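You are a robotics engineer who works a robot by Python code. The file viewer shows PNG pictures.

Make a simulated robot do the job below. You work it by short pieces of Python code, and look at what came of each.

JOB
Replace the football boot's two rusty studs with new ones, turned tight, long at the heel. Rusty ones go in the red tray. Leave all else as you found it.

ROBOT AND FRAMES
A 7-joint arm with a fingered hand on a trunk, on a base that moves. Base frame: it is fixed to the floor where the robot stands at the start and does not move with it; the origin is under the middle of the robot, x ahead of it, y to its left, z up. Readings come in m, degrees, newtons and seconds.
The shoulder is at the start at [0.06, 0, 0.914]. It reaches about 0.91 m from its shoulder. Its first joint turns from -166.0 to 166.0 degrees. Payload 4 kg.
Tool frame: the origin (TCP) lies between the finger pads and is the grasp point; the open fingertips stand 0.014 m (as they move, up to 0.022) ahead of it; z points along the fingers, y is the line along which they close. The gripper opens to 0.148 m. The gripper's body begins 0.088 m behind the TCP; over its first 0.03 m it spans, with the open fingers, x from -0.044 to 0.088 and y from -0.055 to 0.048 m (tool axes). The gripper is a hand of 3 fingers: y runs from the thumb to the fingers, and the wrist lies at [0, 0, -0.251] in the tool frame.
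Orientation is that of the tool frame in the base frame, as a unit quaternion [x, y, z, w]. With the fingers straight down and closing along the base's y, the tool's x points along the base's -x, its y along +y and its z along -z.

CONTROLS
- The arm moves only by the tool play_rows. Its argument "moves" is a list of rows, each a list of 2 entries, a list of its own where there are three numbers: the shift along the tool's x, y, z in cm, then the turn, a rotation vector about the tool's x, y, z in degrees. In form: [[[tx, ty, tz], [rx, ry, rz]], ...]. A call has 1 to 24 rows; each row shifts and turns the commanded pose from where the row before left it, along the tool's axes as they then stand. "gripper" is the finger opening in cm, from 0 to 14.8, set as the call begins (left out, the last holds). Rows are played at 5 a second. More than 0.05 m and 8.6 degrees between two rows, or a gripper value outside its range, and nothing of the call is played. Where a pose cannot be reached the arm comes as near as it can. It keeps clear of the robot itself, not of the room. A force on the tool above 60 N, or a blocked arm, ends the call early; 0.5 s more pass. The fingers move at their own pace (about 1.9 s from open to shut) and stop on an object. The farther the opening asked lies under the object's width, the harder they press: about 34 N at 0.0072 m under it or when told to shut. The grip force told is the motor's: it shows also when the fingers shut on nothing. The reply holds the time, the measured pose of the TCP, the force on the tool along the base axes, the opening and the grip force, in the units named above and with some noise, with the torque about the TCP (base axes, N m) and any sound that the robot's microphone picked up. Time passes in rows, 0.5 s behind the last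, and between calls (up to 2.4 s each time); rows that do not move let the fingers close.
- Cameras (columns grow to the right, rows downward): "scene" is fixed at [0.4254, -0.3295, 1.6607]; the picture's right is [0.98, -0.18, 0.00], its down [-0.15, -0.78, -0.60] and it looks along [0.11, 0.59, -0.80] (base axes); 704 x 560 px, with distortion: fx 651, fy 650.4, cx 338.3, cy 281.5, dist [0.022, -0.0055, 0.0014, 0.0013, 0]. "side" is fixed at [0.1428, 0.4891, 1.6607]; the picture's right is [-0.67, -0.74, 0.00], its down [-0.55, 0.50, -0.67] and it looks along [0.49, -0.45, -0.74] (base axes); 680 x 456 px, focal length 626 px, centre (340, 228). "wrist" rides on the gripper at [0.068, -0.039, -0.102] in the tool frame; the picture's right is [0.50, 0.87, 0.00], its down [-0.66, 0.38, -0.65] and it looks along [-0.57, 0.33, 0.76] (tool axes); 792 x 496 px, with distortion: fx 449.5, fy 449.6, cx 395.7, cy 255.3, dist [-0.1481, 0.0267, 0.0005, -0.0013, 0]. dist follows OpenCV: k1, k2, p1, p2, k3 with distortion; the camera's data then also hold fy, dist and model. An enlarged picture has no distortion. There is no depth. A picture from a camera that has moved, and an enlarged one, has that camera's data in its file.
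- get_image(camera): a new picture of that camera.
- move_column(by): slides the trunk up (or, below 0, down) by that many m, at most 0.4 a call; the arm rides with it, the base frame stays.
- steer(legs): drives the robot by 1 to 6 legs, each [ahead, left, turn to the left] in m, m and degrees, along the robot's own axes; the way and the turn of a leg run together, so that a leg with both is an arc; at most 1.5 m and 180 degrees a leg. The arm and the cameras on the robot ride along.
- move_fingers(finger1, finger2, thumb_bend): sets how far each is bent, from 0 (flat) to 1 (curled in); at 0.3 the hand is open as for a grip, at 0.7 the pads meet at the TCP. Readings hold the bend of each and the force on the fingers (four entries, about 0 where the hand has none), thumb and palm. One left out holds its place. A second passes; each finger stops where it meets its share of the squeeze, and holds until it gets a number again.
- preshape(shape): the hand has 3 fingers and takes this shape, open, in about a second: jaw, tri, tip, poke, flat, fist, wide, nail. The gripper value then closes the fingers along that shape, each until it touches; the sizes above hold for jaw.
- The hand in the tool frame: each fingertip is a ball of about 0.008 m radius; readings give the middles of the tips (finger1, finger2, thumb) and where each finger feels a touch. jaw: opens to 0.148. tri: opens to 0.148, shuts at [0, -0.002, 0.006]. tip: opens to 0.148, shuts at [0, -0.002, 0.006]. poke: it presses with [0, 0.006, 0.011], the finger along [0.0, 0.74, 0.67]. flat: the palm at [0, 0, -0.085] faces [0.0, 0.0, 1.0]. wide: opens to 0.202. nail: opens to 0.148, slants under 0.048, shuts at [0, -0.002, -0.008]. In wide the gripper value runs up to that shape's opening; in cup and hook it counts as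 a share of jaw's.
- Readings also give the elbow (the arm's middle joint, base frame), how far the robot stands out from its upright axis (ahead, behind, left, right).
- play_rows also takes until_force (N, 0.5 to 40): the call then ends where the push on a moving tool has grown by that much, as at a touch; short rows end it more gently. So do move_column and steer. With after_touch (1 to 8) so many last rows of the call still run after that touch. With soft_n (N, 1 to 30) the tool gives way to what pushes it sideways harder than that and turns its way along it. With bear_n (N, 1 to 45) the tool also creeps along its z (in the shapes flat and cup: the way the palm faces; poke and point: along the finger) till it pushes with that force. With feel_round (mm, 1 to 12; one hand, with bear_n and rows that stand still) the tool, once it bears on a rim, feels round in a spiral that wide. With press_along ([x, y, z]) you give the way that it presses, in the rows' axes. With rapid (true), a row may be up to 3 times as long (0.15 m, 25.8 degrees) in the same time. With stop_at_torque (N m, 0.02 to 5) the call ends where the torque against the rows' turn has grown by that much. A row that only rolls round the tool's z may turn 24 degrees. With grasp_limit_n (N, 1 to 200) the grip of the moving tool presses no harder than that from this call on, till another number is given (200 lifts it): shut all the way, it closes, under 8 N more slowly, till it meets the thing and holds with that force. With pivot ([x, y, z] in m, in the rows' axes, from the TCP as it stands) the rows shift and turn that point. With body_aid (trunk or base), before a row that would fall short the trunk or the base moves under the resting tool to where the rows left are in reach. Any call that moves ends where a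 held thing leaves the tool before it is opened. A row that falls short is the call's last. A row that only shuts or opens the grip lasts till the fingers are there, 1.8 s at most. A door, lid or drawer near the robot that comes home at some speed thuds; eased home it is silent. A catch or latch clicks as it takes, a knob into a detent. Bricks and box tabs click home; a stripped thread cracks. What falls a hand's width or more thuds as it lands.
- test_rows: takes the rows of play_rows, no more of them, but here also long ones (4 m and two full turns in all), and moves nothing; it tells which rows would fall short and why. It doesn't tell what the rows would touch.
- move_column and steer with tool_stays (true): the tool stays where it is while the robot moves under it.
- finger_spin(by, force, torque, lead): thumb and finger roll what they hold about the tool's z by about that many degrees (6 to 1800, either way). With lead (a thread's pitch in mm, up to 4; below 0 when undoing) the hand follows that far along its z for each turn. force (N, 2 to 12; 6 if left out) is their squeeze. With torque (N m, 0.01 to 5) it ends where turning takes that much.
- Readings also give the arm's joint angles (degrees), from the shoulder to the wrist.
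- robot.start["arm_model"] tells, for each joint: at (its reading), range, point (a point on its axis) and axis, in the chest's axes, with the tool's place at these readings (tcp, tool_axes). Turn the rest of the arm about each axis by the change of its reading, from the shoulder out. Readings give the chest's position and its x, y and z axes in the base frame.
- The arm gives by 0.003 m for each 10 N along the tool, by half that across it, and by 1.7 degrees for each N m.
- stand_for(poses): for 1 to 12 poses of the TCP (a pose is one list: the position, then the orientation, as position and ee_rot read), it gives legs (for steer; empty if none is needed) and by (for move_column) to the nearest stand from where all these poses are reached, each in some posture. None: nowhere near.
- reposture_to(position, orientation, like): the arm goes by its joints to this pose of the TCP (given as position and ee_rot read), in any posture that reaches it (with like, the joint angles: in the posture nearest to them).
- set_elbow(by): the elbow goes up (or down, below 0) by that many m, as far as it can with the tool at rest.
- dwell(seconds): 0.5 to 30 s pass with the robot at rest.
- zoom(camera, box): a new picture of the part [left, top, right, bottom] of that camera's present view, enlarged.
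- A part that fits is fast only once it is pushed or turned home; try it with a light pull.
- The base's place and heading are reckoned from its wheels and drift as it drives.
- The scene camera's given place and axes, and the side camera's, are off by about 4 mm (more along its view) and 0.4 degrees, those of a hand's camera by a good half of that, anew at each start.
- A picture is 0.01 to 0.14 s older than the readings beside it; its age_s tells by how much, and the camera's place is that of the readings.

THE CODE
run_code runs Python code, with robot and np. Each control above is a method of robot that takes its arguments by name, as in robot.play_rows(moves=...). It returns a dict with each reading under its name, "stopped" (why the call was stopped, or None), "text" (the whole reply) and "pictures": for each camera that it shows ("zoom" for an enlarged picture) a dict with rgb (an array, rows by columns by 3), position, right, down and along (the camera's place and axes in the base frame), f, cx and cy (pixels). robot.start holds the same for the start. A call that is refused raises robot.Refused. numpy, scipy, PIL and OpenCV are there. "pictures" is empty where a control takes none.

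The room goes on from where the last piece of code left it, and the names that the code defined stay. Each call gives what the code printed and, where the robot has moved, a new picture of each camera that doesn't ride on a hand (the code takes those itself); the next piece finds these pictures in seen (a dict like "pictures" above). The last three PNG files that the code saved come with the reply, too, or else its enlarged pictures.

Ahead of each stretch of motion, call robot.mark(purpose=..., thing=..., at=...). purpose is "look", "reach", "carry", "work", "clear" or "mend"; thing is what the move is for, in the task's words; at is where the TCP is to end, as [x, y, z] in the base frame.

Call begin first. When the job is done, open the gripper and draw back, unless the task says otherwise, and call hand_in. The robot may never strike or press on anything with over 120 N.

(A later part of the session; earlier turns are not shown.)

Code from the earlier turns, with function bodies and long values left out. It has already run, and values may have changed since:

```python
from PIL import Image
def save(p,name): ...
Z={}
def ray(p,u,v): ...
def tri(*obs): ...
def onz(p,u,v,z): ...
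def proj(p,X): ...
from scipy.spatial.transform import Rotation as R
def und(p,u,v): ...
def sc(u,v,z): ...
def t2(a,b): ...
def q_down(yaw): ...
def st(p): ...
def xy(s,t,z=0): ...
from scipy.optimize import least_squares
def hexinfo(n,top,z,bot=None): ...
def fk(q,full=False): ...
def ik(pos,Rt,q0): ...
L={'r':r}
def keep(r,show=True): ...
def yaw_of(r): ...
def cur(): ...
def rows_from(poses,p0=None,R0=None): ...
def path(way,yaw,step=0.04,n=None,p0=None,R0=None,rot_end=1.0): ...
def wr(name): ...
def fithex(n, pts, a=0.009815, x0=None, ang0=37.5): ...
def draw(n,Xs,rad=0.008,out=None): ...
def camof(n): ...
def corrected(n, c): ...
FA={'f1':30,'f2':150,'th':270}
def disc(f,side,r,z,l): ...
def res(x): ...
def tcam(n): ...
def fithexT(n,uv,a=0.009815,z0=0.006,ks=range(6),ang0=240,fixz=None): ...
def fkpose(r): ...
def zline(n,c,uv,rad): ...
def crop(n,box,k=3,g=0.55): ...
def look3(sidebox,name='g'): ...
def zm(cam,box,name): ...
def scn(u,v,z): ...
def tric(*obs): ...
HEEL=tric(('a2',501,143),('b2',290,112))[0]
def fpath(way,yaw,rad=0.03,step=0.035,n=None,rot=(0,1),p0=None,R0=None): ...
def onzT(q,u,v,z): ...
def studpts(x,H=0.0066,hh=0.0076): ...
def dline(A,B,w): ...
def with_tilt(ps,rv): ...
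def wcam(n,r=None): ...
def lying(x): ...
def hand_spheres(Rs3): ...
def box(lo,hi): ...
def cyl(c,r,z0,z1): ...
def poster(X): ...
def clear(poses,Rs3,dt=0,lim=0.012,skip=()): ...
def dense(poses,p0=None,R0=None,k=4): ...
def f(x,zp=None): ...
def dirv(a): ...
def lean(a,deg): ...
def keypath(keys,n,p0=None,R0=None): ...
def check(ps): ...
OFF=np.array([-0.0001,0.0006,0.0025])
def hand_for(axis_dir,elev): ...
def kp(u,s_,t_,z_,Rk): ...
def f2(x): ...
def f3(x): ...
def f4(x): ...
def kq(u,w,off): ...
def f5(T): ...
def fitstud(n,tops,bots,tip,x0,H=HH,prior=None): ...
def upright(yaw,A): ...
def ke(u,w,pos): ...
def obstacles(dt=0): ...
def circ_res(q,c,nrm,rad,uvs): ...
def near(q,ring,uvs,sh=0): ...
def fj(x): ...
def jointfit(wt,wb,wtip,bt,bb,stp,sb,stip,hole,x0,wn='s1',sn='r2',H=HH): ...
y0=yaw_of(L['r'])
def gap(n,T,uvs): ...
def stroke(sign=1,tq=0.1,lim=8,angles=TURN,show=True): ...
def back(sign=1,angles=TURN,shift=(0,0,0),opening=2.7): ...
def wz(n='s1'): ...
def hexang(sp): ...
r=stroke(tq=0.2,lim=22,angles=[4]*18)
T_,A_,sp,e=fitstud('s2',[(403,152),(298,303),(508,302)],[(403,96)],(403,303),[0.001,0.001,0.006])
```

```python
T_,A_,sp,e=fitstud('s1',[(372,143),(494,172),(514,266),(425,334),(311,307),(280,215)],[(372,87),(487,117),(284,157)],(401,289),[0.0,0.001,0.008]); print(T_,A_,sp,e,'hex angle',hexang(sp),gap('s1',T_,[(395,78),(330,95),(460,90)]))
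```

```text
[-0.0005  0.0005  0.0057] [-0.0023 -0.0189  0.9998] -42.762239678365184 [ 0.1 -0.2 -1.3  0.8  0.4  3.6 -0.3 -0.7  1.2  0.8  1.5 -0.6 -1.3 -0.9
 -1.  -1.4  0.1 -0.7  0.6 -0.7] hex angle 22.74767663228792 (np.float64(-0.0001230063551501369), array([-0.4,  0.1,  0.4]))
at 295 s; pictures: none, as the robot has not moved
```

```python
keep(robot.play_rows(moves=[[[0,0,0],[0,0,0]],[[-0.04,0.04,-0.08],[0,0,0]],[[0,0,0],[0,0,0]]],gripper=0,grasp_limit_n=30)); print(L['r']['fingertips'],L['r']['finger forces']); wz('s2')
```

```text
t 297.0 pos [0.8281, 0.1647, 0.9534] yaw 40.0 F [2.3, -1.1, 0.0] T [0.02, -0.03, 0.05] w 0.0128 g 30.2 stop None
    {'touch': [[0.0062, 0.0043, 0.0054], [-0.0077, 0.0046, 0.0051], [0.0008, -0.0082, 0.0043]], "joints allow a turn about the tool's z of": [270.0, -110.0]}
[[0.0119, 0.0057, 0.0044], [-0.0123, 0.0082, 0.0052], [-0.0002, -0.0127, 0.0055]] [25.4, 25.5, 0.0, 0.0, 27.9, 0.1]
at 297 s; pictures: scene, side, s2.png
```

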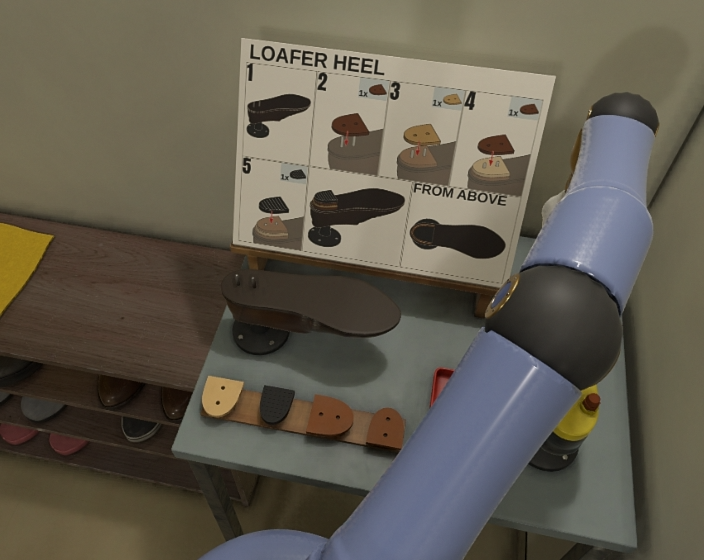

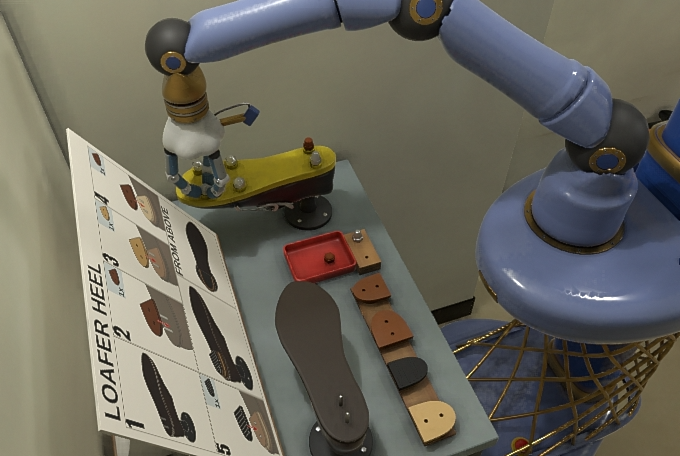

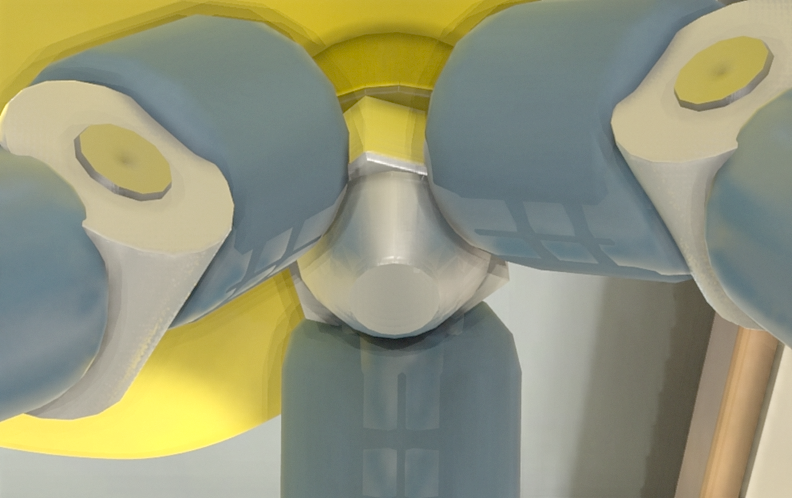

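```python
r=keep(robot.play_rows(moves=[[[0,0,-0.05],[0,0,3]]]+[[[0,0,0],[0,0,3]]]*15,stop_at_torque=0.3)); print(r['fingertips'],r['finger forces']); wz('s2')
```

```text
t 302.0 pos [0.8247, 0.1644, 0.9532] yaw -7.2 F [-7.8, -4.1, -3.8] T [0.03, -0.04, 0.36] w 0.0118 g 30.1 stop None
    {'touch': [[0.0073, 0.0009, 0.0064], [-0.0083, 0.0099, 0.0062], [0.0002, -0.0077, 0.005]], "joints allow a turn about the tool's z of": [220.0, -160.0]}
[[0.0109, -0.0015, 0.0037], [-0.0073, 0.0142, 0.0052], [-0.0002, -0.0123, 0.0051]] [30.0, 34.7, 0.0, 0.0, 27.6, 0.1]
at 302 s; pictures: scene, side, s2.png
```

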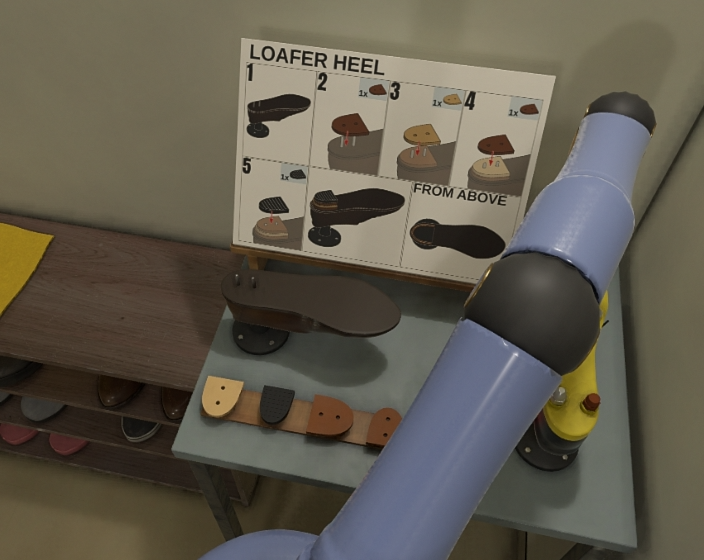

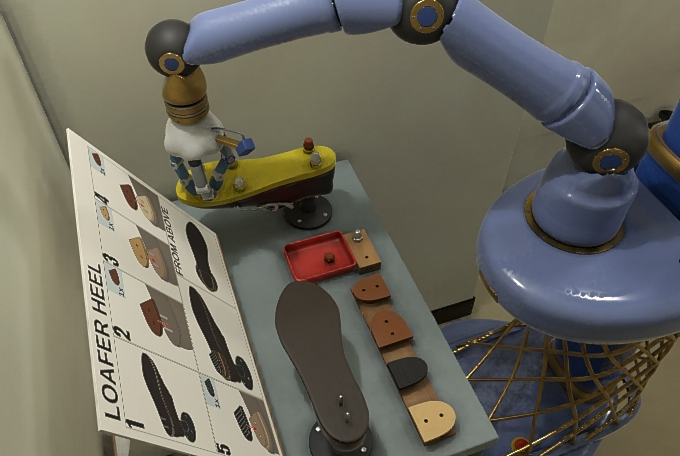

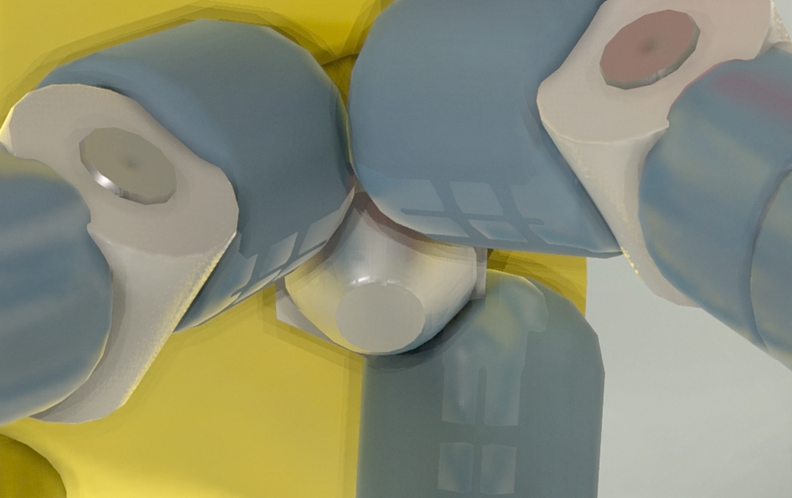

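```python
robot.mark(purpose='clear',thing='short new stud',at=[0.8278,0.1655,0.954])
keep(robot.play_rows(moves=[[[0,0,0],[0,0,0]]],gripper=2.8))
p,Rr=cur(); HH1=np.r_[HEEL[:2]+[-0.0005,0.0003],0.984]
ps=fpath([p+[0,0,0.045],HH1+[0,0,0.016],HH1],-49,rad=[0.03,0.014],rot=(0.25,0.9),n=11)
clear(dense(ps),0.022,dt=-0.029); t=robot.test_rows(moves=rows_from(ps))['text']; print(t[:60])
if t.startswith('every'):
    robot.mark(purpose='reach',thing='rusty stud at the heel',at=list(HH1))
    keep(robot.play_rows(moves=rows_from(ps))); print(L['r']['joint angles'],HH1)
    wr('w11'); zm('wrist',[320,110,480,240],'s1'); Image.fromarray(crop('s1',(0,0,2000,2000),1,0.6)).save('s1.png'); zm('side',[175,140,265,210],'r2'); RS1=L['r']
```

```text
t 304.2 pos [0.8247, 0.1647, 0.9538] yaw -6.7 F [-1.0, -0.2, 0.6] T [-0.03, 0.04, -0.03] w 0.0268 g 0.0 stop None
    {'mean force': [-0.02, -0.73, 0.12], "joints allow a turn about the tool's z of": [220.0, -160.0]}
{'bootF': (np.float64(8.4), 'f20', 0), 'midL': (np.float64(11.8), 'th0', 0)}
every row is in reach
fingertips at the last pose, as now be
t 306.8 pos [0.793, -0.0262, 0.987] yaw -50.7 F [0.0, 0.1, -0.2] T [0.04, -0.01, -0.02] w 0.0266 g 0.1 stop None
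    {"joints allow a turn about the tool's z of": [230.0, -210.0]}
[40.6, 21.4, 5.9, 99.6, -2.9, 58.7, -5.0] [ 0.7968 -0.0284  0.984 ]
at 307 s; pictures: scene, side, w11.png, s1.png, r2.png
```

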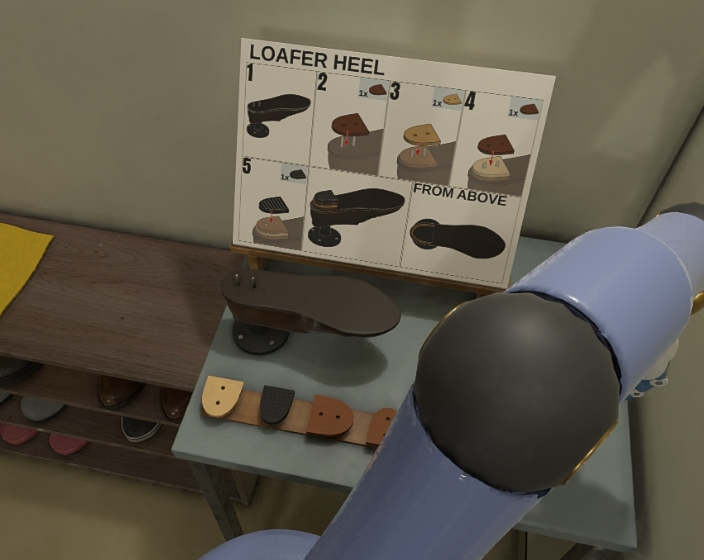

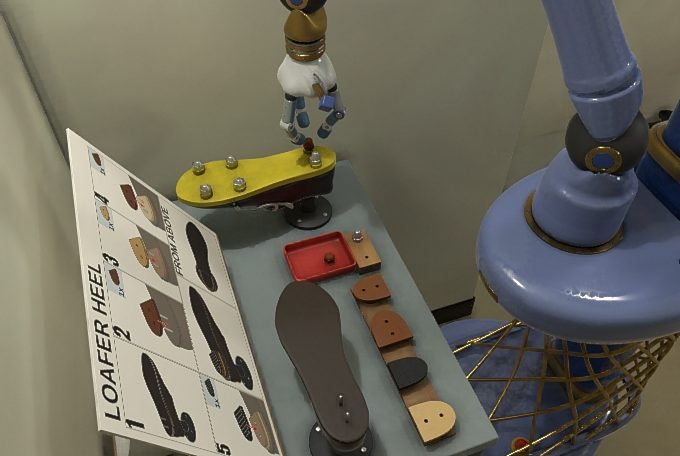

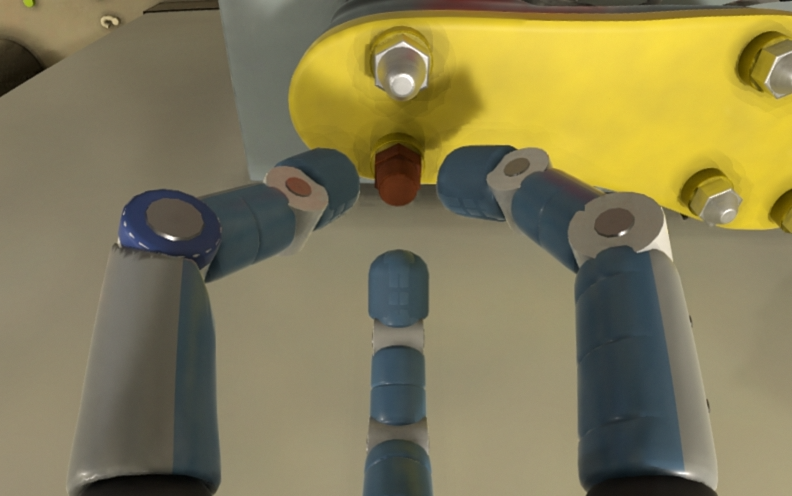

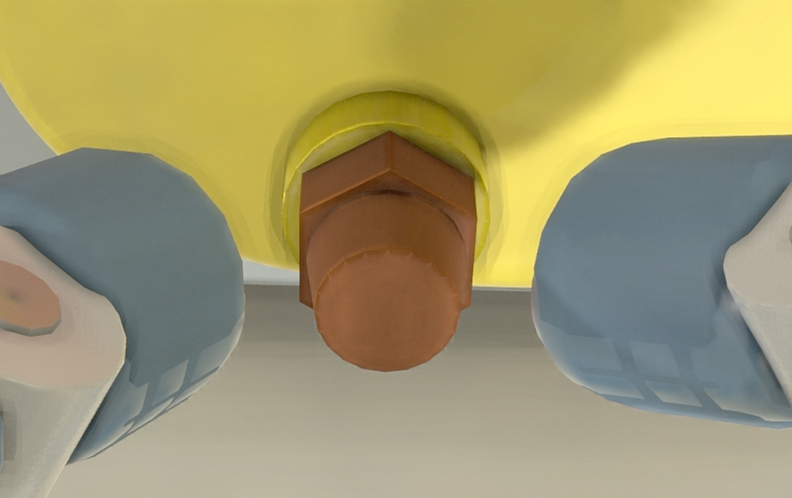

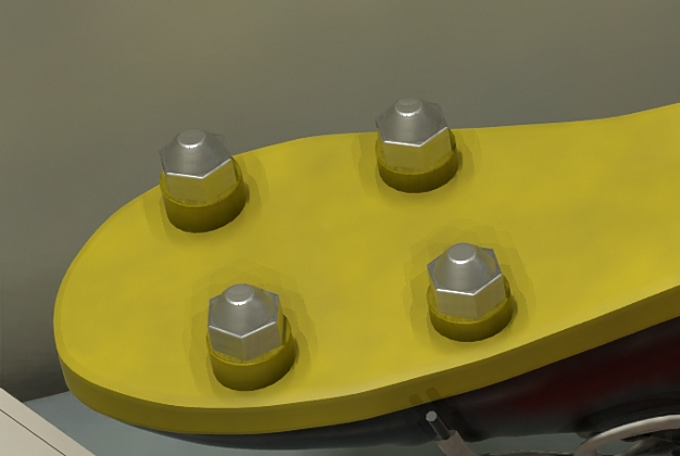

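```python
import inspect
wr('w12')
zm('wrist',[320,110,480,240],'s1')
zm('side',[275,125,355,185],'r2')
```

```text
at 307 s; pictures: w12.png, s1.png, r2.png
```

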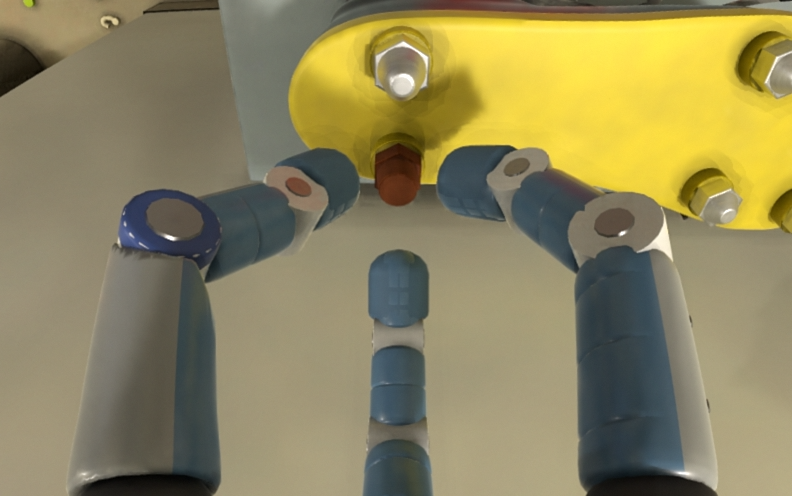

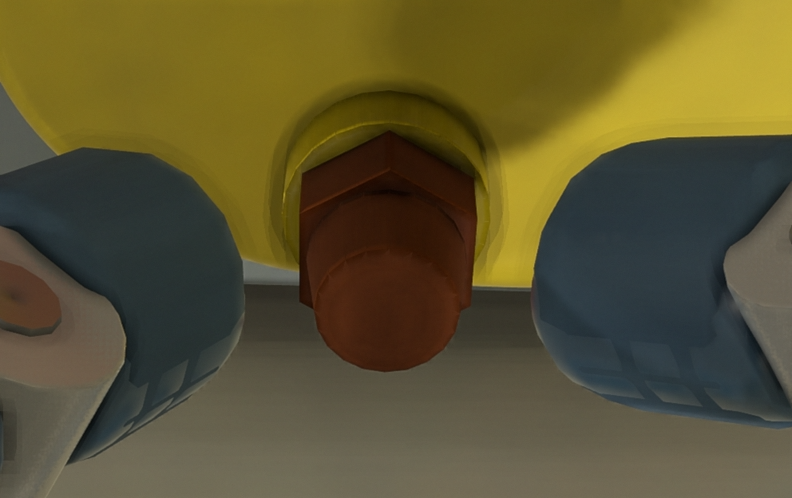

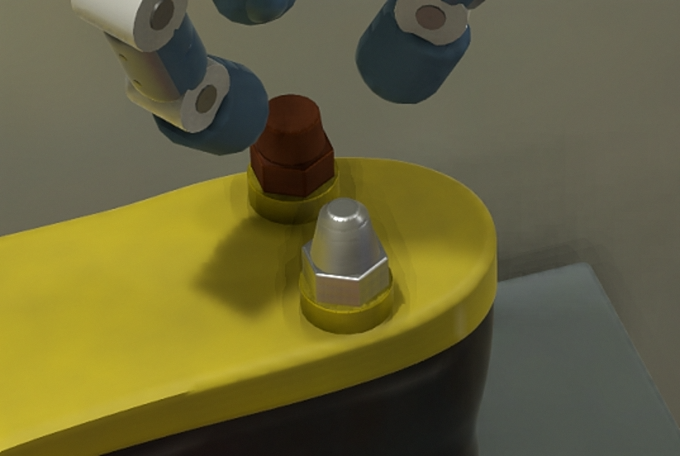

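```python
zm('wrist',[365,135,435,215],'s1')
Image.fromarray(crop('s1',(0,0,2000,2000),1,0.5)).save('s1g.png')
print(Z['s1']['rgb'].shape, Z['s1']['f'])
```

```text
(498, 792, 3) 2746.9
at 307 s; pictures: s1.png, s1g.png
```

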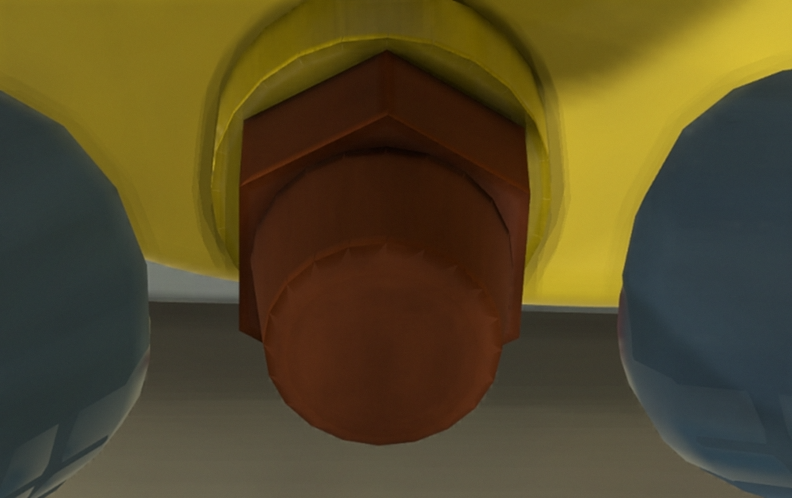

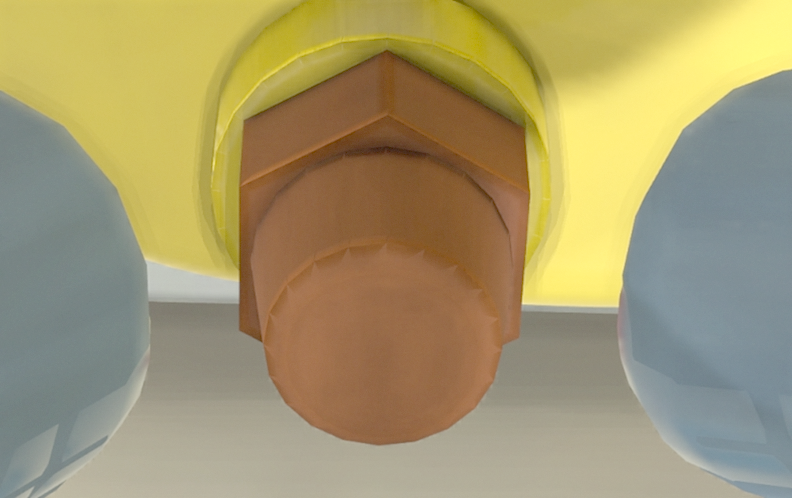

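```python
tops=[np.array(v,float) for v in [(389,114),(529,191),(520,337),(239,331),(241,187)]]
bots=[np.array(v,float) for v in [(387,50),(526,127),(244,120)]]
T,A,sp,res=fitstud('s1',tops,bots,None,[0,0,0.04])
print(T,A,sp,res)
x,res=fithexT('s1',[tops[0],tops[1],tops[2],tops[3],tops[4]],ks=[0,1,2,4,5],z0=0.04); print(x,res)
x2,res=fithexT('s1',[tops[0],tops[4],tops[3],tops[2],tops[1]],ks=[0,1,2,4,5],z0=0.04); print(x2,res)
p,Rr=cur(); print('hex top world',p+Rr.apply(T), st(p+Rr.apply(T)))
# worn top circle
q=tcam('s1'); c0=T+OFF
uv=[(382,244),(500,340),(381,444),(265,342),(298,412),(466,410),(300,270),(465,272)]
s=least_squares(lambda v:circ_res(q,c0+np.array([0,0,-v[0]]),np.array([0,0,1.]),v[1],uv),[0.009,0.007],x_scale=.001); print('top h,r',s.x,np.round(s.fun,1))
uv=[(385,149),(513,245),(252,250),(310,168),(460,170)]
s=least_squares(lambda v:circ_res(q,c0+np.array([0,0,-v[0]]),np.array([0,0,1.]),v[1],uv),[0.0,0.008],x_scale=.001); print('base h,r',s.x,np.round(s.fun,1))
print(gap('s1',T,[(387,38),(300,62),(475,66),(222,130),(545,150)]))
print('vertical in tool',Rr.inv().apply([0,0,-1]))
print(FA)
```

```text
[-0.0039  0.0015  0.0384] [-0.0087  0.0005  1.    ] -28.296706824547257 [-0.8 -0.8  1.6  2.1  0.   0.   1.5 -0.2 -0.9 -0.6  0.  -1.1 -1.8  0.1
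  0.5  0.5]
[ -0.1281   0.0749   0.2955 149.0879] [  -4.7  160.8  -93.7   57.2  -84.9 -141.6   91.8 -134.    91.4   62.7]
[ -0.004    0.002    0.041  331.5822] [-1.4 -0.3 -1.3 -0.5  1.6 -0.8 -0.  -0.6  1.2  2.2]
hex top world [ 0.7969 -0.0283  0.9486] [0.7475 0.2775 0.9486]
top h,r [0.0091 0.0067] [-0.8 -0.3  1.1  0.9  0.3 -2.   1.6 -0.6]
base h,r [0.0005 0.0078] [-0.2 -0.1  0.   0.1  0.1]
(np.float64(-0.00015203969524970294), array([ 1.6, -1.9, -1.2,  3.4, -0.9]))
vertical in tool [ 0.0064 -0.0052  1.    ]
{'f1': 30, 'f2': 150, 'th': 270}
at 307 s; pictures: none, as the robot has not moved
```

```python
HEEL2=np.array([0.7969,-0.0283])
for z in (0.958,0.960,0.961,0.962,0.963,0.965,0.967):
    for Rr_ in (0.0148,0.0175,0.020):
        ps=[(np.r_[HEEL2,z],R.from_quat(q_down(y))) for y in np.arange(-169,72,3)]
        print(z,Rr_,end=' '); clear(ps,Rr_,dt=-0.029,lim=0.008)
for z in (0.954,):
    for Rr_ in (0.0165,0.0185,0.022):
        for y in range(-100,5,5):
            print(z,Rr_,y,end=' '); clear([(np.r_[HEEL2,z],R.from_quat(q_down(y)))],Rr_,dt=-0.029,lim=0.004)
```

```text
0.958 0.0148 {'heelL': (np.float64(1.4), 'f10', 59), 'heelLt': (np.float64(-4.4), 'f10', 59), 'heelLc': (np.float64(1.6), 'f10', 59)}
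0.958 0.0175 {'heelL': (np.float64(-0.4), 'f10', 59), 'heelLt': (np.float64(-5.9), 'f10', 59), 'heelLc': (np.float64(-0.0), 'f10', 59)}
0.958 0.02 {'heelL': (np.float64(-2.1), 'f10', 59), 'heelLc': (np.float64(-1.8), 'f10', 59), 'heelLt': (np.float64(-7.8), 'f10', 59)}
0.96 0.0148 {'heelL': (np.float64(3.0), 'f10', 59), 'heelLt': (np.float64(-2.6), 'f10', 59), 'heelLc': (np.float64(3.1), 'f10', 59)}
0.96 0.0175 {'heelL': (np.float64(1.1), 'f10', 59), 'heelLt': (np.float64(-4.7), 'f10', 59), 'heelLc': (np.float64(1.3), 'f10', 59)}
0.96 0.02 {'heelL': (np.float64(-0.4), 'f10', 59), 'heelLc': (np.float64(-0.3), 'f10', 59), 'heelLt': (np.float64(-5.9), 'f10', 59)}
0.961 0.0148 {'heelL': (np.float64(3.7), 'f10', 59), 'heelLt': (np.float64(-2.0), 'f10', 59), 'heelLc': (np.float64(3.9), 'f10', 59)}
0.961 0.0175 {'heelL': (np.float64(1.8), 'f10', 59), 'heelLt': (np.float64(-3.9), 'f10', 59), 'heelLc': (np.float64(2.0), 'f10', 59)}
0.961 0.02 {'heelL': (np.float64(0.3), 'th0', 19), 'heelLt': (np.float64(-5.2), 'f10', 59), 'heelLc': (np.float64(0.5), 'f10', 59)}
0.962 0.0148 {'heelL': (np.float64(4.4), 'f10', 59), 'heelLt': (np.float64(-1.4), 'f10', 59), 'heelLc': (np.float64(4.7), 'f10', 59)}
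0.962 0.0175 {'heelL': (np.float64(2.6), 'f10', 59), 'heelLt': (np.float64(-3.1), 'f10', 59), 'heelLc': (np.float64(2.8), 'f10', 59)}
0.962 0.02 {'heelL': (np.float64(1.0), 'th0', 19), 'heelLt': (np.float64(-4.7), 'f10', 59), 'heelLc': (np.float64(1.3), 'f10', 59)}
0.963 0.0148 {'heelL': (np.float64(5.1), 'f10', 59), 'heelLt': (np.float64(-0.7), 'f10', 59), 'heelLc': (np.float64(5.4), 'f10', 59)}
0.963 0.0175 {'heelL': (np.float64(3.5), 'f10', 59), 'heelLt': (np.float64(-2.2), 'f10', 59), 'heelLc': (np.float64(3.6), 'f10', 59)}
0.963 0.02 {'heelL': (np.float64(1.7), 'th0', 19), 'heelLc': (np.float64(2.0), 'f10', 59), 'heelLt': (np.float64(-4.1), 'f10', 59)}
0.965 0.0148 {'heelLt': (np.float64(0.9), 'f10', 59), 'heelL': (np.float64(6.7), 'f10', 59), 'heelLc': (np.float64(6.8), 'f10', 59)}
0.965 0.0175 {'heelL': (np.float64(4.8), 'th0', 19), 'heelLt': (np.float64(-0.9), 'f10', 59), 'heelLc': (np.float64(5.2), 'f10', 59)}
0.965 0.02 {'heelL': (np.float64(3.2), 'th0', 19), 'heelLt': (np.float64(-2.6), 'f10', 59), 'heelLc': (np.float64(3.4), 'f10', 59)}
0.967 0.0148 {'heelLt': (np.float64(2.4), 'f10', 59)}
0.967 0.0175 {'heelLt': (np.float64(0.5), 'f10', 59), 'heelL': (np.float64(6.3), 'th0', 19), 'heelLc': (np.float64(6.6), 'f10', 59)}
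0.967 0.02 {'heelL': (np.float64(4.8), 'th0', 19), 'heelLt': (np.float64(-0.9), 'f10', 59), 'heelLc': (np.float64(4.9), 'f10', 59)}
0.954 0.0165 -100 {'heelL': (np.float64(0.8), 'th0', 0), 'heelLc': (np.float64(3.2), 'th0', 0), 'heelLt': (np.float64(0.7), 'th0', 0)}
0.954 0.0165 -95 {'heelL': (np.float64(1.6), 'th0', 0), 'heelLt': (np.float64(2.1), 'th0', 0)}
0.954 0.0165 -90 {'heelL': (np.float64(2.5), 'th0', 0), 'heelLt': (np.float64(3.8), 'th0', 0)}
0.954 0.0165 -85 {'heelL': (np.float64(3.7), 'th0', 0)}
0.954 0.0165 -80 {}
0.954 0.0165 -75 {}
0.954 0.0165 -70 {}
0.954 0.0165 -65 {}
0.954 0.0165 -60 {}
0.954 0.0165 -55 {}
0.954 0.0165 -50 {}
0.954 0.0165 -45 {}
0.954 0.0165 -40 {}
0.954 0.0165 -35 {}
0.954 0.0165 -30 {}
0.954 0.0165 -25 {'heelL': (np.float64(3.3), 'f10', 0)}
0.954 0.0165 -20 {'heelL': (np.float64(1.7), 'f10', 0), 'heelLc': (np.float64(4.0), 'f10', 0), 'heelLt': (np.float64(3.2), 'f10', 0)}
0.954 0.0165 -15 {'heelL': (np.float64(0.3), 'f10', 0), 'heelLc': (np.float64(2.1), 'f10', 0), 'heelLt': (np.float64(0.4), 'f10', 0)}
0.954 0.0165 -10 {'heelL': (np.float64(-0.9), 'f10', 0), 'heelLc': (np.float64(0.4), 'f10', 0), 'heelLt': (np.float64(-2.3), 'f10', 0)}
0.954 0.0165 -5 {'heelL': (np.float64(-1.8), 'f10', 0), 'heelLc': (np.float64(-0.9), 'f10', 0), 'heelLt': (np.float64(-4.8), 'f10', 0)}
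0.954 0.0165 0 {'heelL': (np.float64(-2.4), 'f10', 0), 'heelLc': (np.float64(-1.9), 'f10', 0), 'heelLt': (np.float64(-7.0), 'f10', 0)}
0.954 0.0185 -100 {'heelL': (np.float64(-0.9), 'th0', 0), 'heelLc': (np.float64(1.5), 'th0', 0), 'heelLt': (np.float64(-0.8), 'th0', 0)}
0.954 0.0185 -95 {'heelL': (np.float64(0.0), 'th0', 0), 'heelLc': (np.float64(2.6), 'th0', 0), 'heelLt': (np.float64(0.8), 'th0', 0)}
0.954 0.0185 -90 {'heelL': (np.float64(1.1), 'th0', 0), 'heelLc': (np.float64(4.0), 'th0', 0), 'heelLt': (np.float64(2.8), 'th0', 0)}
0.954 0.0185 -85 {'heelL': (np.float64(2.5), 'th0', 0)}
0.954 0.0185 -80 {'heelL': (np.float64(3.9), 'th0', 0)}
0.954 0.0185 -75 {}
0.954 0.0185 -70 {}
0.954 0.0185 -65 {}
0.954 0.0185 -60 {}
0.954 0.0185 -55 {}
0.954 0.0185 -50 {}
0.954 0.0185 -45 {}
0.954 0.0185 -40 {}
0.954 0.0185 -35 {}
0.954 0.0185 -30 {}
0.954 0.0185 -25 {'heelL': (np.float64(2.6), 'f10', 0)}
0.954 0.0185 -20 {'heelL': (np.float64(0.8), 'f10', 0), 'heelLc': (np.float64(3.3), 'f10', 0), 'heelLt': (np.float64(3.2), 'f10', 0)}
0.954 0.0185 -15 {'heelL': (np.float64(-0.8), 'f10', 0), 'heelLc': (np.float64(1.2), 'f10', 0), 'heelLt': (np.float64(0.2), 'f10', 0)}
0.954 0.0185 -10 {'heelL': (np.float64(-2.1), 'f10', 0), 'heelLc': (np.float64(-0.7), 'f10', 0), 'heelLt': (np.float64(-2.8), 'f10', 0)}
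0.954 0.0185 -5 {'heelL': (np.float64(-3.1), 'f10', 0), 'heelLc': (np.float64(-2.2), 'f10', 0), 'heelLt': (np.float64(-5.7), 'f10', 0)}
0.954 0.0185 0 {'heelL': (np.float64(-3.7), 'f10', 0), 'heelLc': (np.float64(-3.3), 'f10', 0), 'heelLt': (np.float64(-8.3), 'f10', 0)}
0.954 0.022 -100 {'heelL': (np.float64(-3.6), 'th0', 0), 'heelLc': (np.float64(-1.1), 'th0', 0), 'heelLt': (np.float64(-3.1), 'th0', 0)}
0.954 0.022 -95 {'heelL': (np.float64(-2.4), 'th0', 0), 'heelLc': (np.float64(0.3), 'th0', 0), 'heelLt': (np.float64(-0.9), 'th0', 0)}
0.954 0.022 -90 {'heelL': (np.float64(-1.0), 'th0', 0), 'heelLc': (np.float64(2.0), 'th0', 0), 'heelLt': (np.float64(1.5), 'th0', 0)}
0.954 0.022 -85 {'heelL': (np.float64(0.7), 'th0', 0), 'heelLc': (np.float64(4.0), 'th0', 0), 'heelLt': (np.float64(4.0), 'th0', 0)}
0.954 0.022 -80 {'heelL': (np.float64(2.5), 'th0', 0)}
0.954 0.022 -75 {}
0.954 0.022 -70 {}
0.954 0.022 -65 {}
0.954 0.022 -60 {}
0.954 0.022 -55 {}
0.954 0.022 -50 {}
0.954 0.022 -45 {}
0.954 0.022 -40 {}
0.954 0.022 -35 {}
0.954 0.022 -30 {'heelL': (np.float64(3.8), 'f10', 0)}
0.954 0.022 -25 {'heelL': (np.float64(1.7), 'f10', 0)}
0.954 0.022 -20 {'heelL': (np.float64(-0.3), 'f10', 0), 'heelLc': (np.float64(2.6), 'f10', 0), 'heelLt': (np.float64(3.3), 'f10', 0)}
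0.954 0.022 -15 {'heelL': (np.float64(-2.2), 'f10', 0), 'heelLc': (np.float64(0.1), 'f10', 0), 'heelLt': (np.float64(0.2), 'f10', 0)}
0.954 0.022 -10 {'heelL': (np.float64(-3.7), 'f10', 0), 'heelLc': (np.float64(-2.2), 'f10', 0), 'heelLt': (np.float64(-2.9), 'f10', 0)}
0.954 0.022 -5 {'heelL': (np.float64(-5.0), 'f10', 0), 'heelLc': (np.float64(-4.0), 'f10', 0), 'heelLt': (np.float64(-6.1), 'f10', 0)}
0.954 0.022 0 {'heelL': (np.float64(-5.9), 'f10', 0), 'heelLc': (np.float64(-5.0), 'f10', 0), 'heelLt': (np.float64(-9.1), 'f10', 0)}
at 307 s; pictures: none, as the robot has not moved
```

```python
print(obstacles(-0.029).keys())
for y in (-170,-185,-195,-200,-205,-112,-25,-20,-15):
    for Rr_ in (0.0152,0.019):
        print(y,Rr_,end=' '); clear([(np.r_[HEEL2,0.9605],R.from_quat(q_down(y)))],Rr_,dt=-0.029,lim=0.04 if Rr_>0.018 else 0.006,skip=('heelLc',))
r=robot.get_image(camera='scene'); save(r['pictures']['scene'],'sc.png')
r=robot.get_image(camera='side'); save(r['pictures']['side'],'sd.png')
```

```text
dict_keys(['table', 'ledge', 'poster', 'trayB', 'trayF', 'trayL', 'trayR', 'block', 'long', 'strip', 'bootF', 'bootR', 'loafer', 'loafer2', 'wall', 'toeR', 'midL', 'midR', 'heelL', 'longC', 'longT', 'bootH', 'toeRc', 'toeRt', 'midLc', 'midLt', 'midRc', 'midRt', 'heelLc', 'heelLt'])
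-170 0.0152 {}
-170 0.019 {'bootR': (np.float64(12.2), 'th0', 0), 'heelL': (np.float64(12.9), 'th0', 0), 'bootH': (np.float64(12.2), 'f20', 0), 'heelLt': (np.float64(18.1), 'th0', 0)}
-185 0.0152 {}
-185 0.019 {'bootR': (np.float64(12.2), 'f20', 0), 'wall': (np.float64(33.1), 'cam', 0), 'heelL': (np.float64(9.9), 'f20', 0), 'bootH': (np.float64(12.2), 'f20', 0), 'heelLt': (np.float64(14.1), 'f20', 0)}
-195 0.0152 {}
-195 0.019 {'bootR': (np.float64(12.2), 'f20', 0), 'wall': (np.float64(22.7), 'cam', 0), 'heelL': (np.float64(6.9), 'f20', 0), 'bootH': (np.float64(12.2), 'f10', 0), 'heelLt': (np.float64(9.2), 'f20', 0)}
-200 0.0152 {}
-200 0.019 {'bootR': (np.float64(12.2), 'f10', 0), 'wall': (np.float64(18.4), 'cam', 0), 'heelL': (np.float64(5.5), 'f20', 0), 'bootH': (np.float64(12.2), 'f10', 0), 'heelLt': (np.float64(6.8), 'f20', 0)}
-205 0.0152 {'heelL': (np.float64(6.0), 'f20', 0), 'heelLt': (np.float64(5.0), 'f20', 0)}
-205 0.019 {'bootR': (np.float64(12.2), 'f10', 0), 'wall': (np.float64(14.7), 'cam', 0), 'heelL': (np.float64(4.1), 'f20', 0), 'bootH': (np.float64(12.2), 'f10', 0), 'heelLt': (np.float64(4.2), 'f20', 0)}
-112 0.0152 {'heelL': (np.float64(4.2), 'th0', 0), 'heelLt': (np.float64(3.3), 'th0', 0)}
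-112 0.019 {'bootR': (np.float64(12.2), 'f10', 0), 'heelL': (np.float64(0.8), 'th0', 0), 'bootH': (np.float64(12.2), 'f20', 0), 'heelLt': (np.float64(-0.1), 'th0', 0)}
-25 0.0152 {}
-25 0.019 {'bootR': (np.float64(12.2), 'f10', 0), 'heelL': (np.float64(5.4), 'f10', 0), 'bootH': (np.float64(12.2), 'f10', 0), 'heelLt': (np.float64(6.6), 'f10', 0)}
-20 0.0152 {'heelL': (np.float64(5.9), 'f10', 0), 'heelLt': (np.float64(4.8), 'f10', 0)}
-20 0.019 {'bootR': (np.float64(12.2), 'f10', 0), 'heelL': (np.float64(4.0), 'f10', 0), 'bootH': (np.float64(12.2), 'f10', 0), 'heelLt': (np.float64(4.0), 'f10', 0)}
-15 0.0152 {'heelL': (np.float64(5.0), 'f10', 0), 'heelLt': (np.float64(2.7), 'f10', 0)}
-15 0.019 {'bootR': (np.float64(12.2), 'f10', 0), 'heelL': (np.float64(2.9), 'f10', 0), 'bootH': (np.float64(12.2), 'f10', 0), 'heelLt': (np.float64(1.5), 'f10', 0)}
at 307 s; pictures: sc.png, sd.png
```

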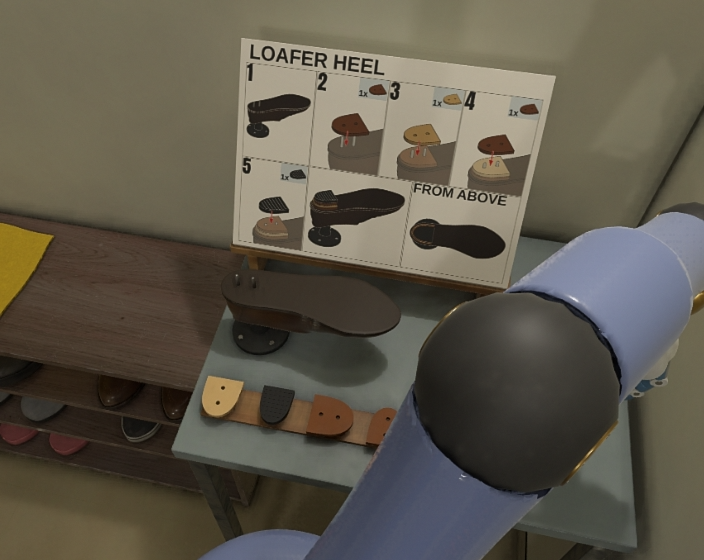

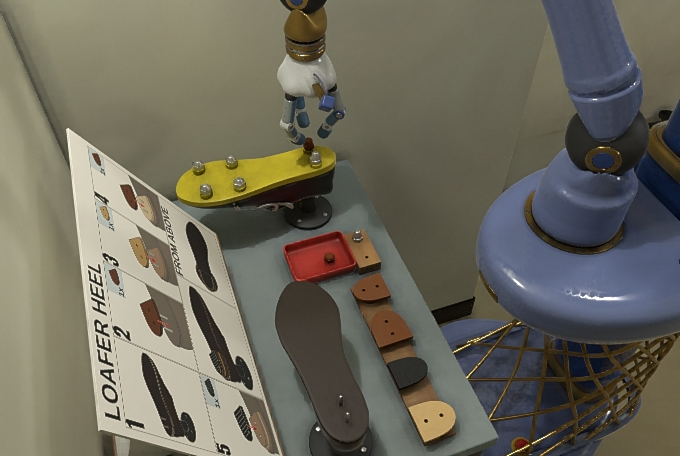

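```python
def avg(n=12):
    rs=[robot.get_image(camera='side') for _ in range(n)]
    P=np.array([r['position'] for r in rs]); Q=R.from_quat([r['ee_rot'] for r in rs])
    r=dict(rs[-1]); r['position']=list(P.mean(0)); r['ee_rot']=list(Q.mean().as_quat()); r['ft_force']=list(np.round(np.mean([x['ft_force'] for x in rs],0),2)); L['r']=r
    print('avg pos',P.mean(0),'sd',P.std(0),'vert in tool',Q.mean().inv().apply([0,0,-1]),'yaw',yaw_of(r),'clock',r['clock'])
    return r
avg()
p,Rr=cur(); HT=p+Rr.apply(T); print(HT)
tgt=np.r_[HT[:2],HT[2]+0.012]
y0=yaw_of(L['r'])
N=18
ps=[]
tilt=(R.from_quat(q_down(y0)).inv()*Rr).as_rotvec()
for i in range(1,N+1):
    u=i/N; e=min(1,u*2.5); e=e*e*(3-2*e); z=p[2]+(tgt[2]-p[2])*(u**1.3)
    ps.append((np.r_[p[:2]+(tgt[:2]-p[:2])*e,z],R.from_quat(q_down(y0+(-195-y0)*u))*R.from_rotvec(tilt*(1-u))))
check(ps); clear(dense(ps),0.0195,dt=-0.029)
```

```text
Traceback (most recent call last):
  File "code111", line 7, in <module>
    avg()
    ~~~^^
  File "code111", line 3, in avg
    P=np.array([r['position'] for r in rs]); Q=R.from_quat([r['ee_rot'] for r in rs])
                ~^^^^^^^^^^^^
KeyError: 'position'
at 307 s; pictures: none, as the robot has not moved
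```

```python
for i in range(4):
    q=robot.get_image(camera='wrist')['pictures']['wrist']; print(q['position'],q['along'],q['right'])
p,Rr=cur(); HT=p+Rr.apply(T); print(HT)
tgt=np.r_[HT[:2],HT[2]+0.012]
y0=yaw_of(L['r'])
N=18
ps=[]
tilt=(R.from_quat(q_down(y0)).inv()*Rr).as_rotvec(); print('tilt',np.degrees(tilt))
for i in range(1,N+1):
    u=i/N; e=min(1,u*2.5); e=e*e*(3-2*e); z=p[2]+(tgt[2]-p[2])*(u**1.6)
    ps.append((np.r_[p[:2]+(tgt[:2]-p[:2])*e,z],R.from_quat(q_down(y0+(-195-y0)*u))*R.from_rotvec(tilt*(1-u))))
check(ps); clear(dense(ps),0.0195,dt=-0.029)
```

```text
[0.7186 0.0009 1.088 ] [ 0.6191 -0.2329 -0.75  ] [0.3542 0.9351 0.002 ]
[0.7186 0.0009 1.088 ] [ 0.6191 -0.2329 -0.75  ] [0.3542 0.9351 0.002 ]
[0.7186 0.0009 1.088 ] [ 0.6191 -0.2329 -0.75  ] [0.3542 0.9351 0.002 ]
[0.7186 0.0009 1.088 ] [ 0.6191 -0.2329 -0.75  ] [0.3542 0.9351 0.002 ]
[ 0.7969 -0.0283  0.9486]
tilt [-0.2997 -0.3652 -0.0004]
max step 0.23 8.02 every row is in reach
{'heelLt': (np.float64(8.5), 'th0', 36), 'heelL': (np.float64(6.7), 'f20', 71), 'heelLc': (np.float64(9.5), 'f20', 71)}
at 307 s; pictures: scene, side
```

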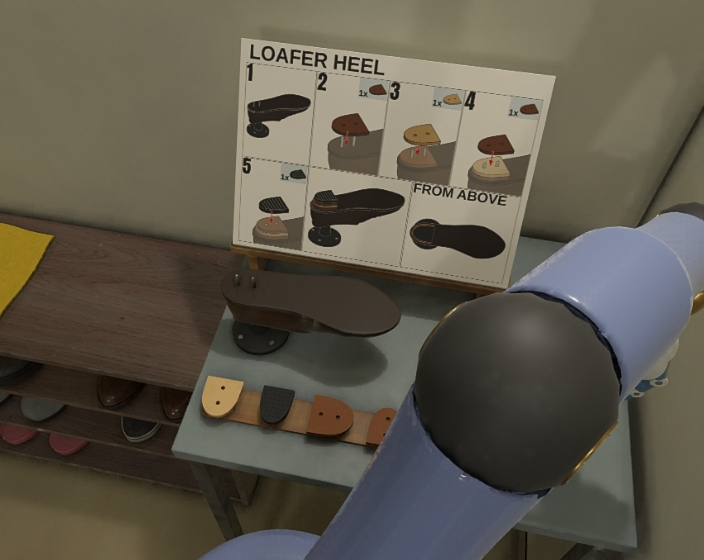

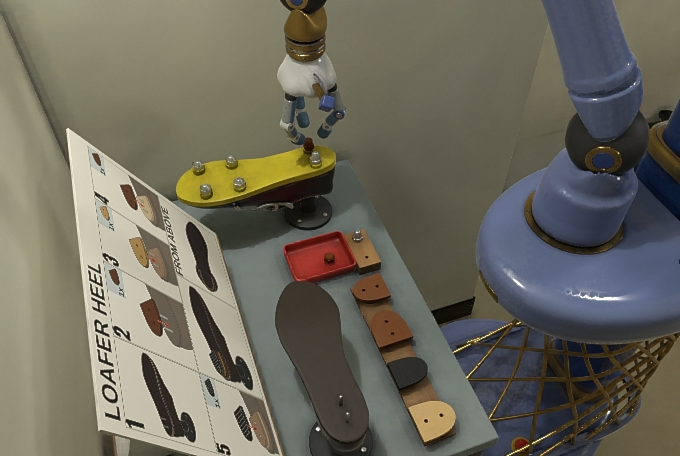

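```python
robot.mark(purpose='reach',thing='rusty heel stud',at=[float(v) for v in tgt])
r=keep(robot.play_rows(moves=rows_from(ps),gripper=2.3,until_force=6))
print(r['fingertips'],r['joint angles'])
wz('s1'); zm('side',[275,125,355,185],'r2')
```

```text
t 310.9 pos [0.7993, -0.0296, 0.9614] yaw 165.3 F [-0.3, 0.0, 0.2] T [0.01, -0.02, -0.01] w 0.0225 g 0.1 stop None
    {"joints allow a turn about the tool's z of": [80.0, -360.0]}
[[0.0176, 0.0099, 0.0071], [-0.0173, 0.0098, 0.0059], [-0.0002, -0.0185, 0.0069]] [19.8, 25.4, -21.5, 100.5, 10.6, 56.1, 127.3]
at 311 s; pictures: scene, side, s1.png, r2.png
```

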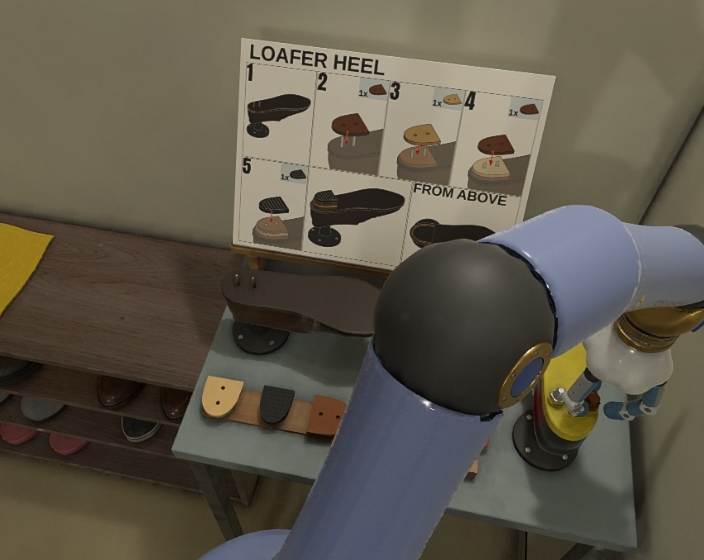

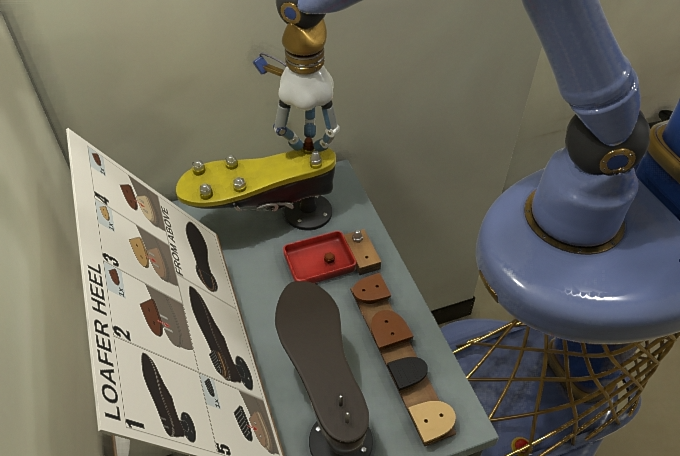

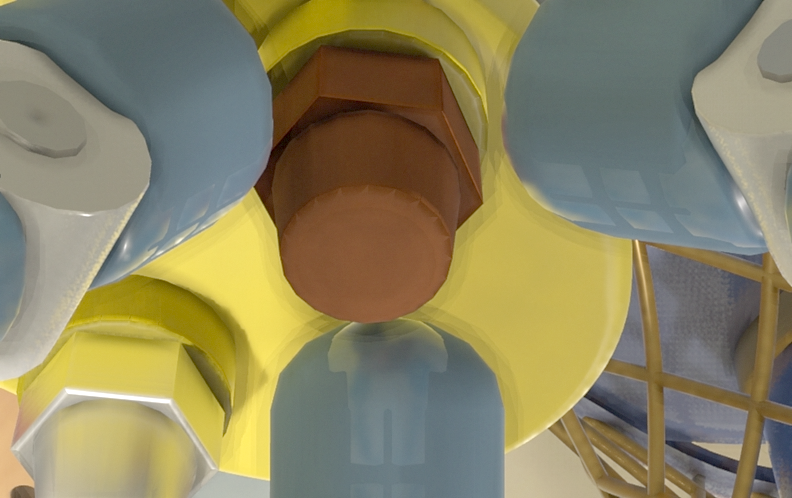

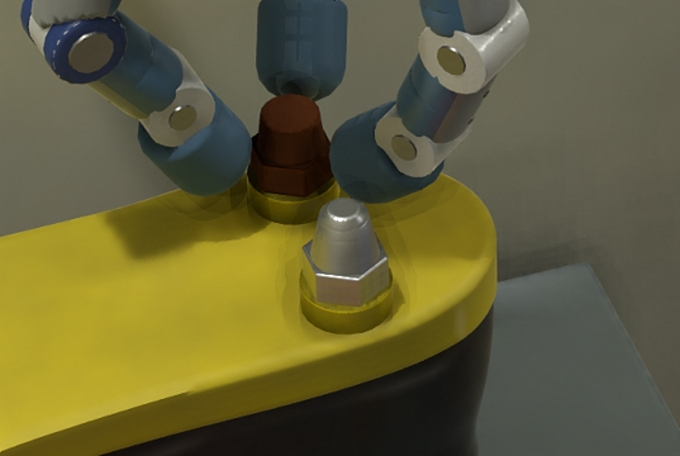

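```python
def V(l): return [np.array(v,float) for v in l]
T,A,sp,res=fitstud('s1',V([(319,96),(442,110),(482,201),(254,187)]),V([(323,44),(439,59)]),np.array([366,252.]),[0,0,0.014],H=[0.0091,0.008])
print(T,A,sp,res,'hexang',hexang(sp))
p,Rr=cur(); print(p+Rr.apply(T), Rr.apply(T), Rr.inv().apply([0,0,-1]))
```

```text
[-0.0019 -0.0015  0.0132] [-0.0134  0.02    0.9997] 5.856027721960997 [-0.2  1.2 -2.1 -1.5  3.5  0.2 -1.7 -6.9 -0.5  4.3 -0.6  0.4  1.5  2.2] hexang 39.439035593657394
[ 0.7978 -0.0277  0.9482] [-0.0015  0.0019 -0.0132] [-0.0025 -0.0037  1.    ]
at 311 s; pictures: none, as the robot has not moved
```

```python
TURN2=[17]+[24]*6+[17]
def stroke2(sign,shift=(0,0,0),tq=0.1,lim=10,angles=TURN2,dz=0):
    rows=([[list(map(float,shift)),[0,0,0]]] if any(shift) else [])+[[[0,0,0],[0,0,0]]]+[[[0,0,dz/len(angles)],[0,0,sign*a]] for a in angles]
    r=robot.play_rows(moves=rows,gripper=0,grasp_limit_n=lim,stop_at_torque=tq); keep(r,False)
    print('t',r['clock'],'yaw',round(yaw_of(r),1),'pos',r['position'],'F',r['ft_force'],'T',r['torque'],'w',r['width'],r['finger forces'],r['stopped'],r.get('heard'))
    return r
robot.mark(purpose='work',thing='rusty heel stud',at=[0.7972,-0.028,0.960])
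r=stroke2(-1,shift=(-0.18,-0.14,0.12),tq=0.45,lim=20,angles=[6,11]+[24]*6+[17])
print(r['text'])
wz('s1'); zm('side',[275,125,355,185],'r2')
```

```text
t 313.6 yaw -16.7 pos [0.7952, -0.0299, 0.9588] F [-5.7, -6.6, -0.8] T [-0.1, 0.06, -0.1] w 0.0066 [11.1, 0.0, 0.1, 0.1, 0.0, 0.0] None None
clock: 313.6
position: [0.7952, -0.0299, 0.9588]
ee_rot: [0.145, 0.989, -0.001, -0.003]
ft_force: [-5.7, -6.6, -0.8]
torque: [-0.1, 0.06, -0.1]
width: 0.0066
grip_force: 20.4
shape: tip
bend: [0.76, 0.72, 0.67]
finger forces: [11.1, 0.0, 0.1, 0.1, 0.0, 0.0]
fingertips: [[-0.0106, 0.0105, -0.0021], [-0.0097, -0.0085, 0.0008], [0.0004, -0.0114, 0.0036]]
touch: [[-0.0064, 0.0076, 0.0014], -, -]
joint angles: [47.8, 24.6, 14.4, 101.0, -7.1, 55.7, -35.9]
elbow: [0.5652, -0.1963, 1.3605]
joints allow a turn about the tool's z of: [260.0, -180.0]
trunk travel left (down, up): [-0.508, 0.082]
robot x, y, heading: [0.3862, -0.3225, 68.2]
stands out: [0.481, 0.307, 0.329, 0.324]
chest position: [0.3842, -0.3241, 1.0721]
chest axes: [[0.3752, 0.9269, 0.0006], [-0.9269, 0.3752, -0.0002], [-0.0004, -0.0005, 1.0]]
at 314 s; pictures: scene, side, s1.png, r2.png
```

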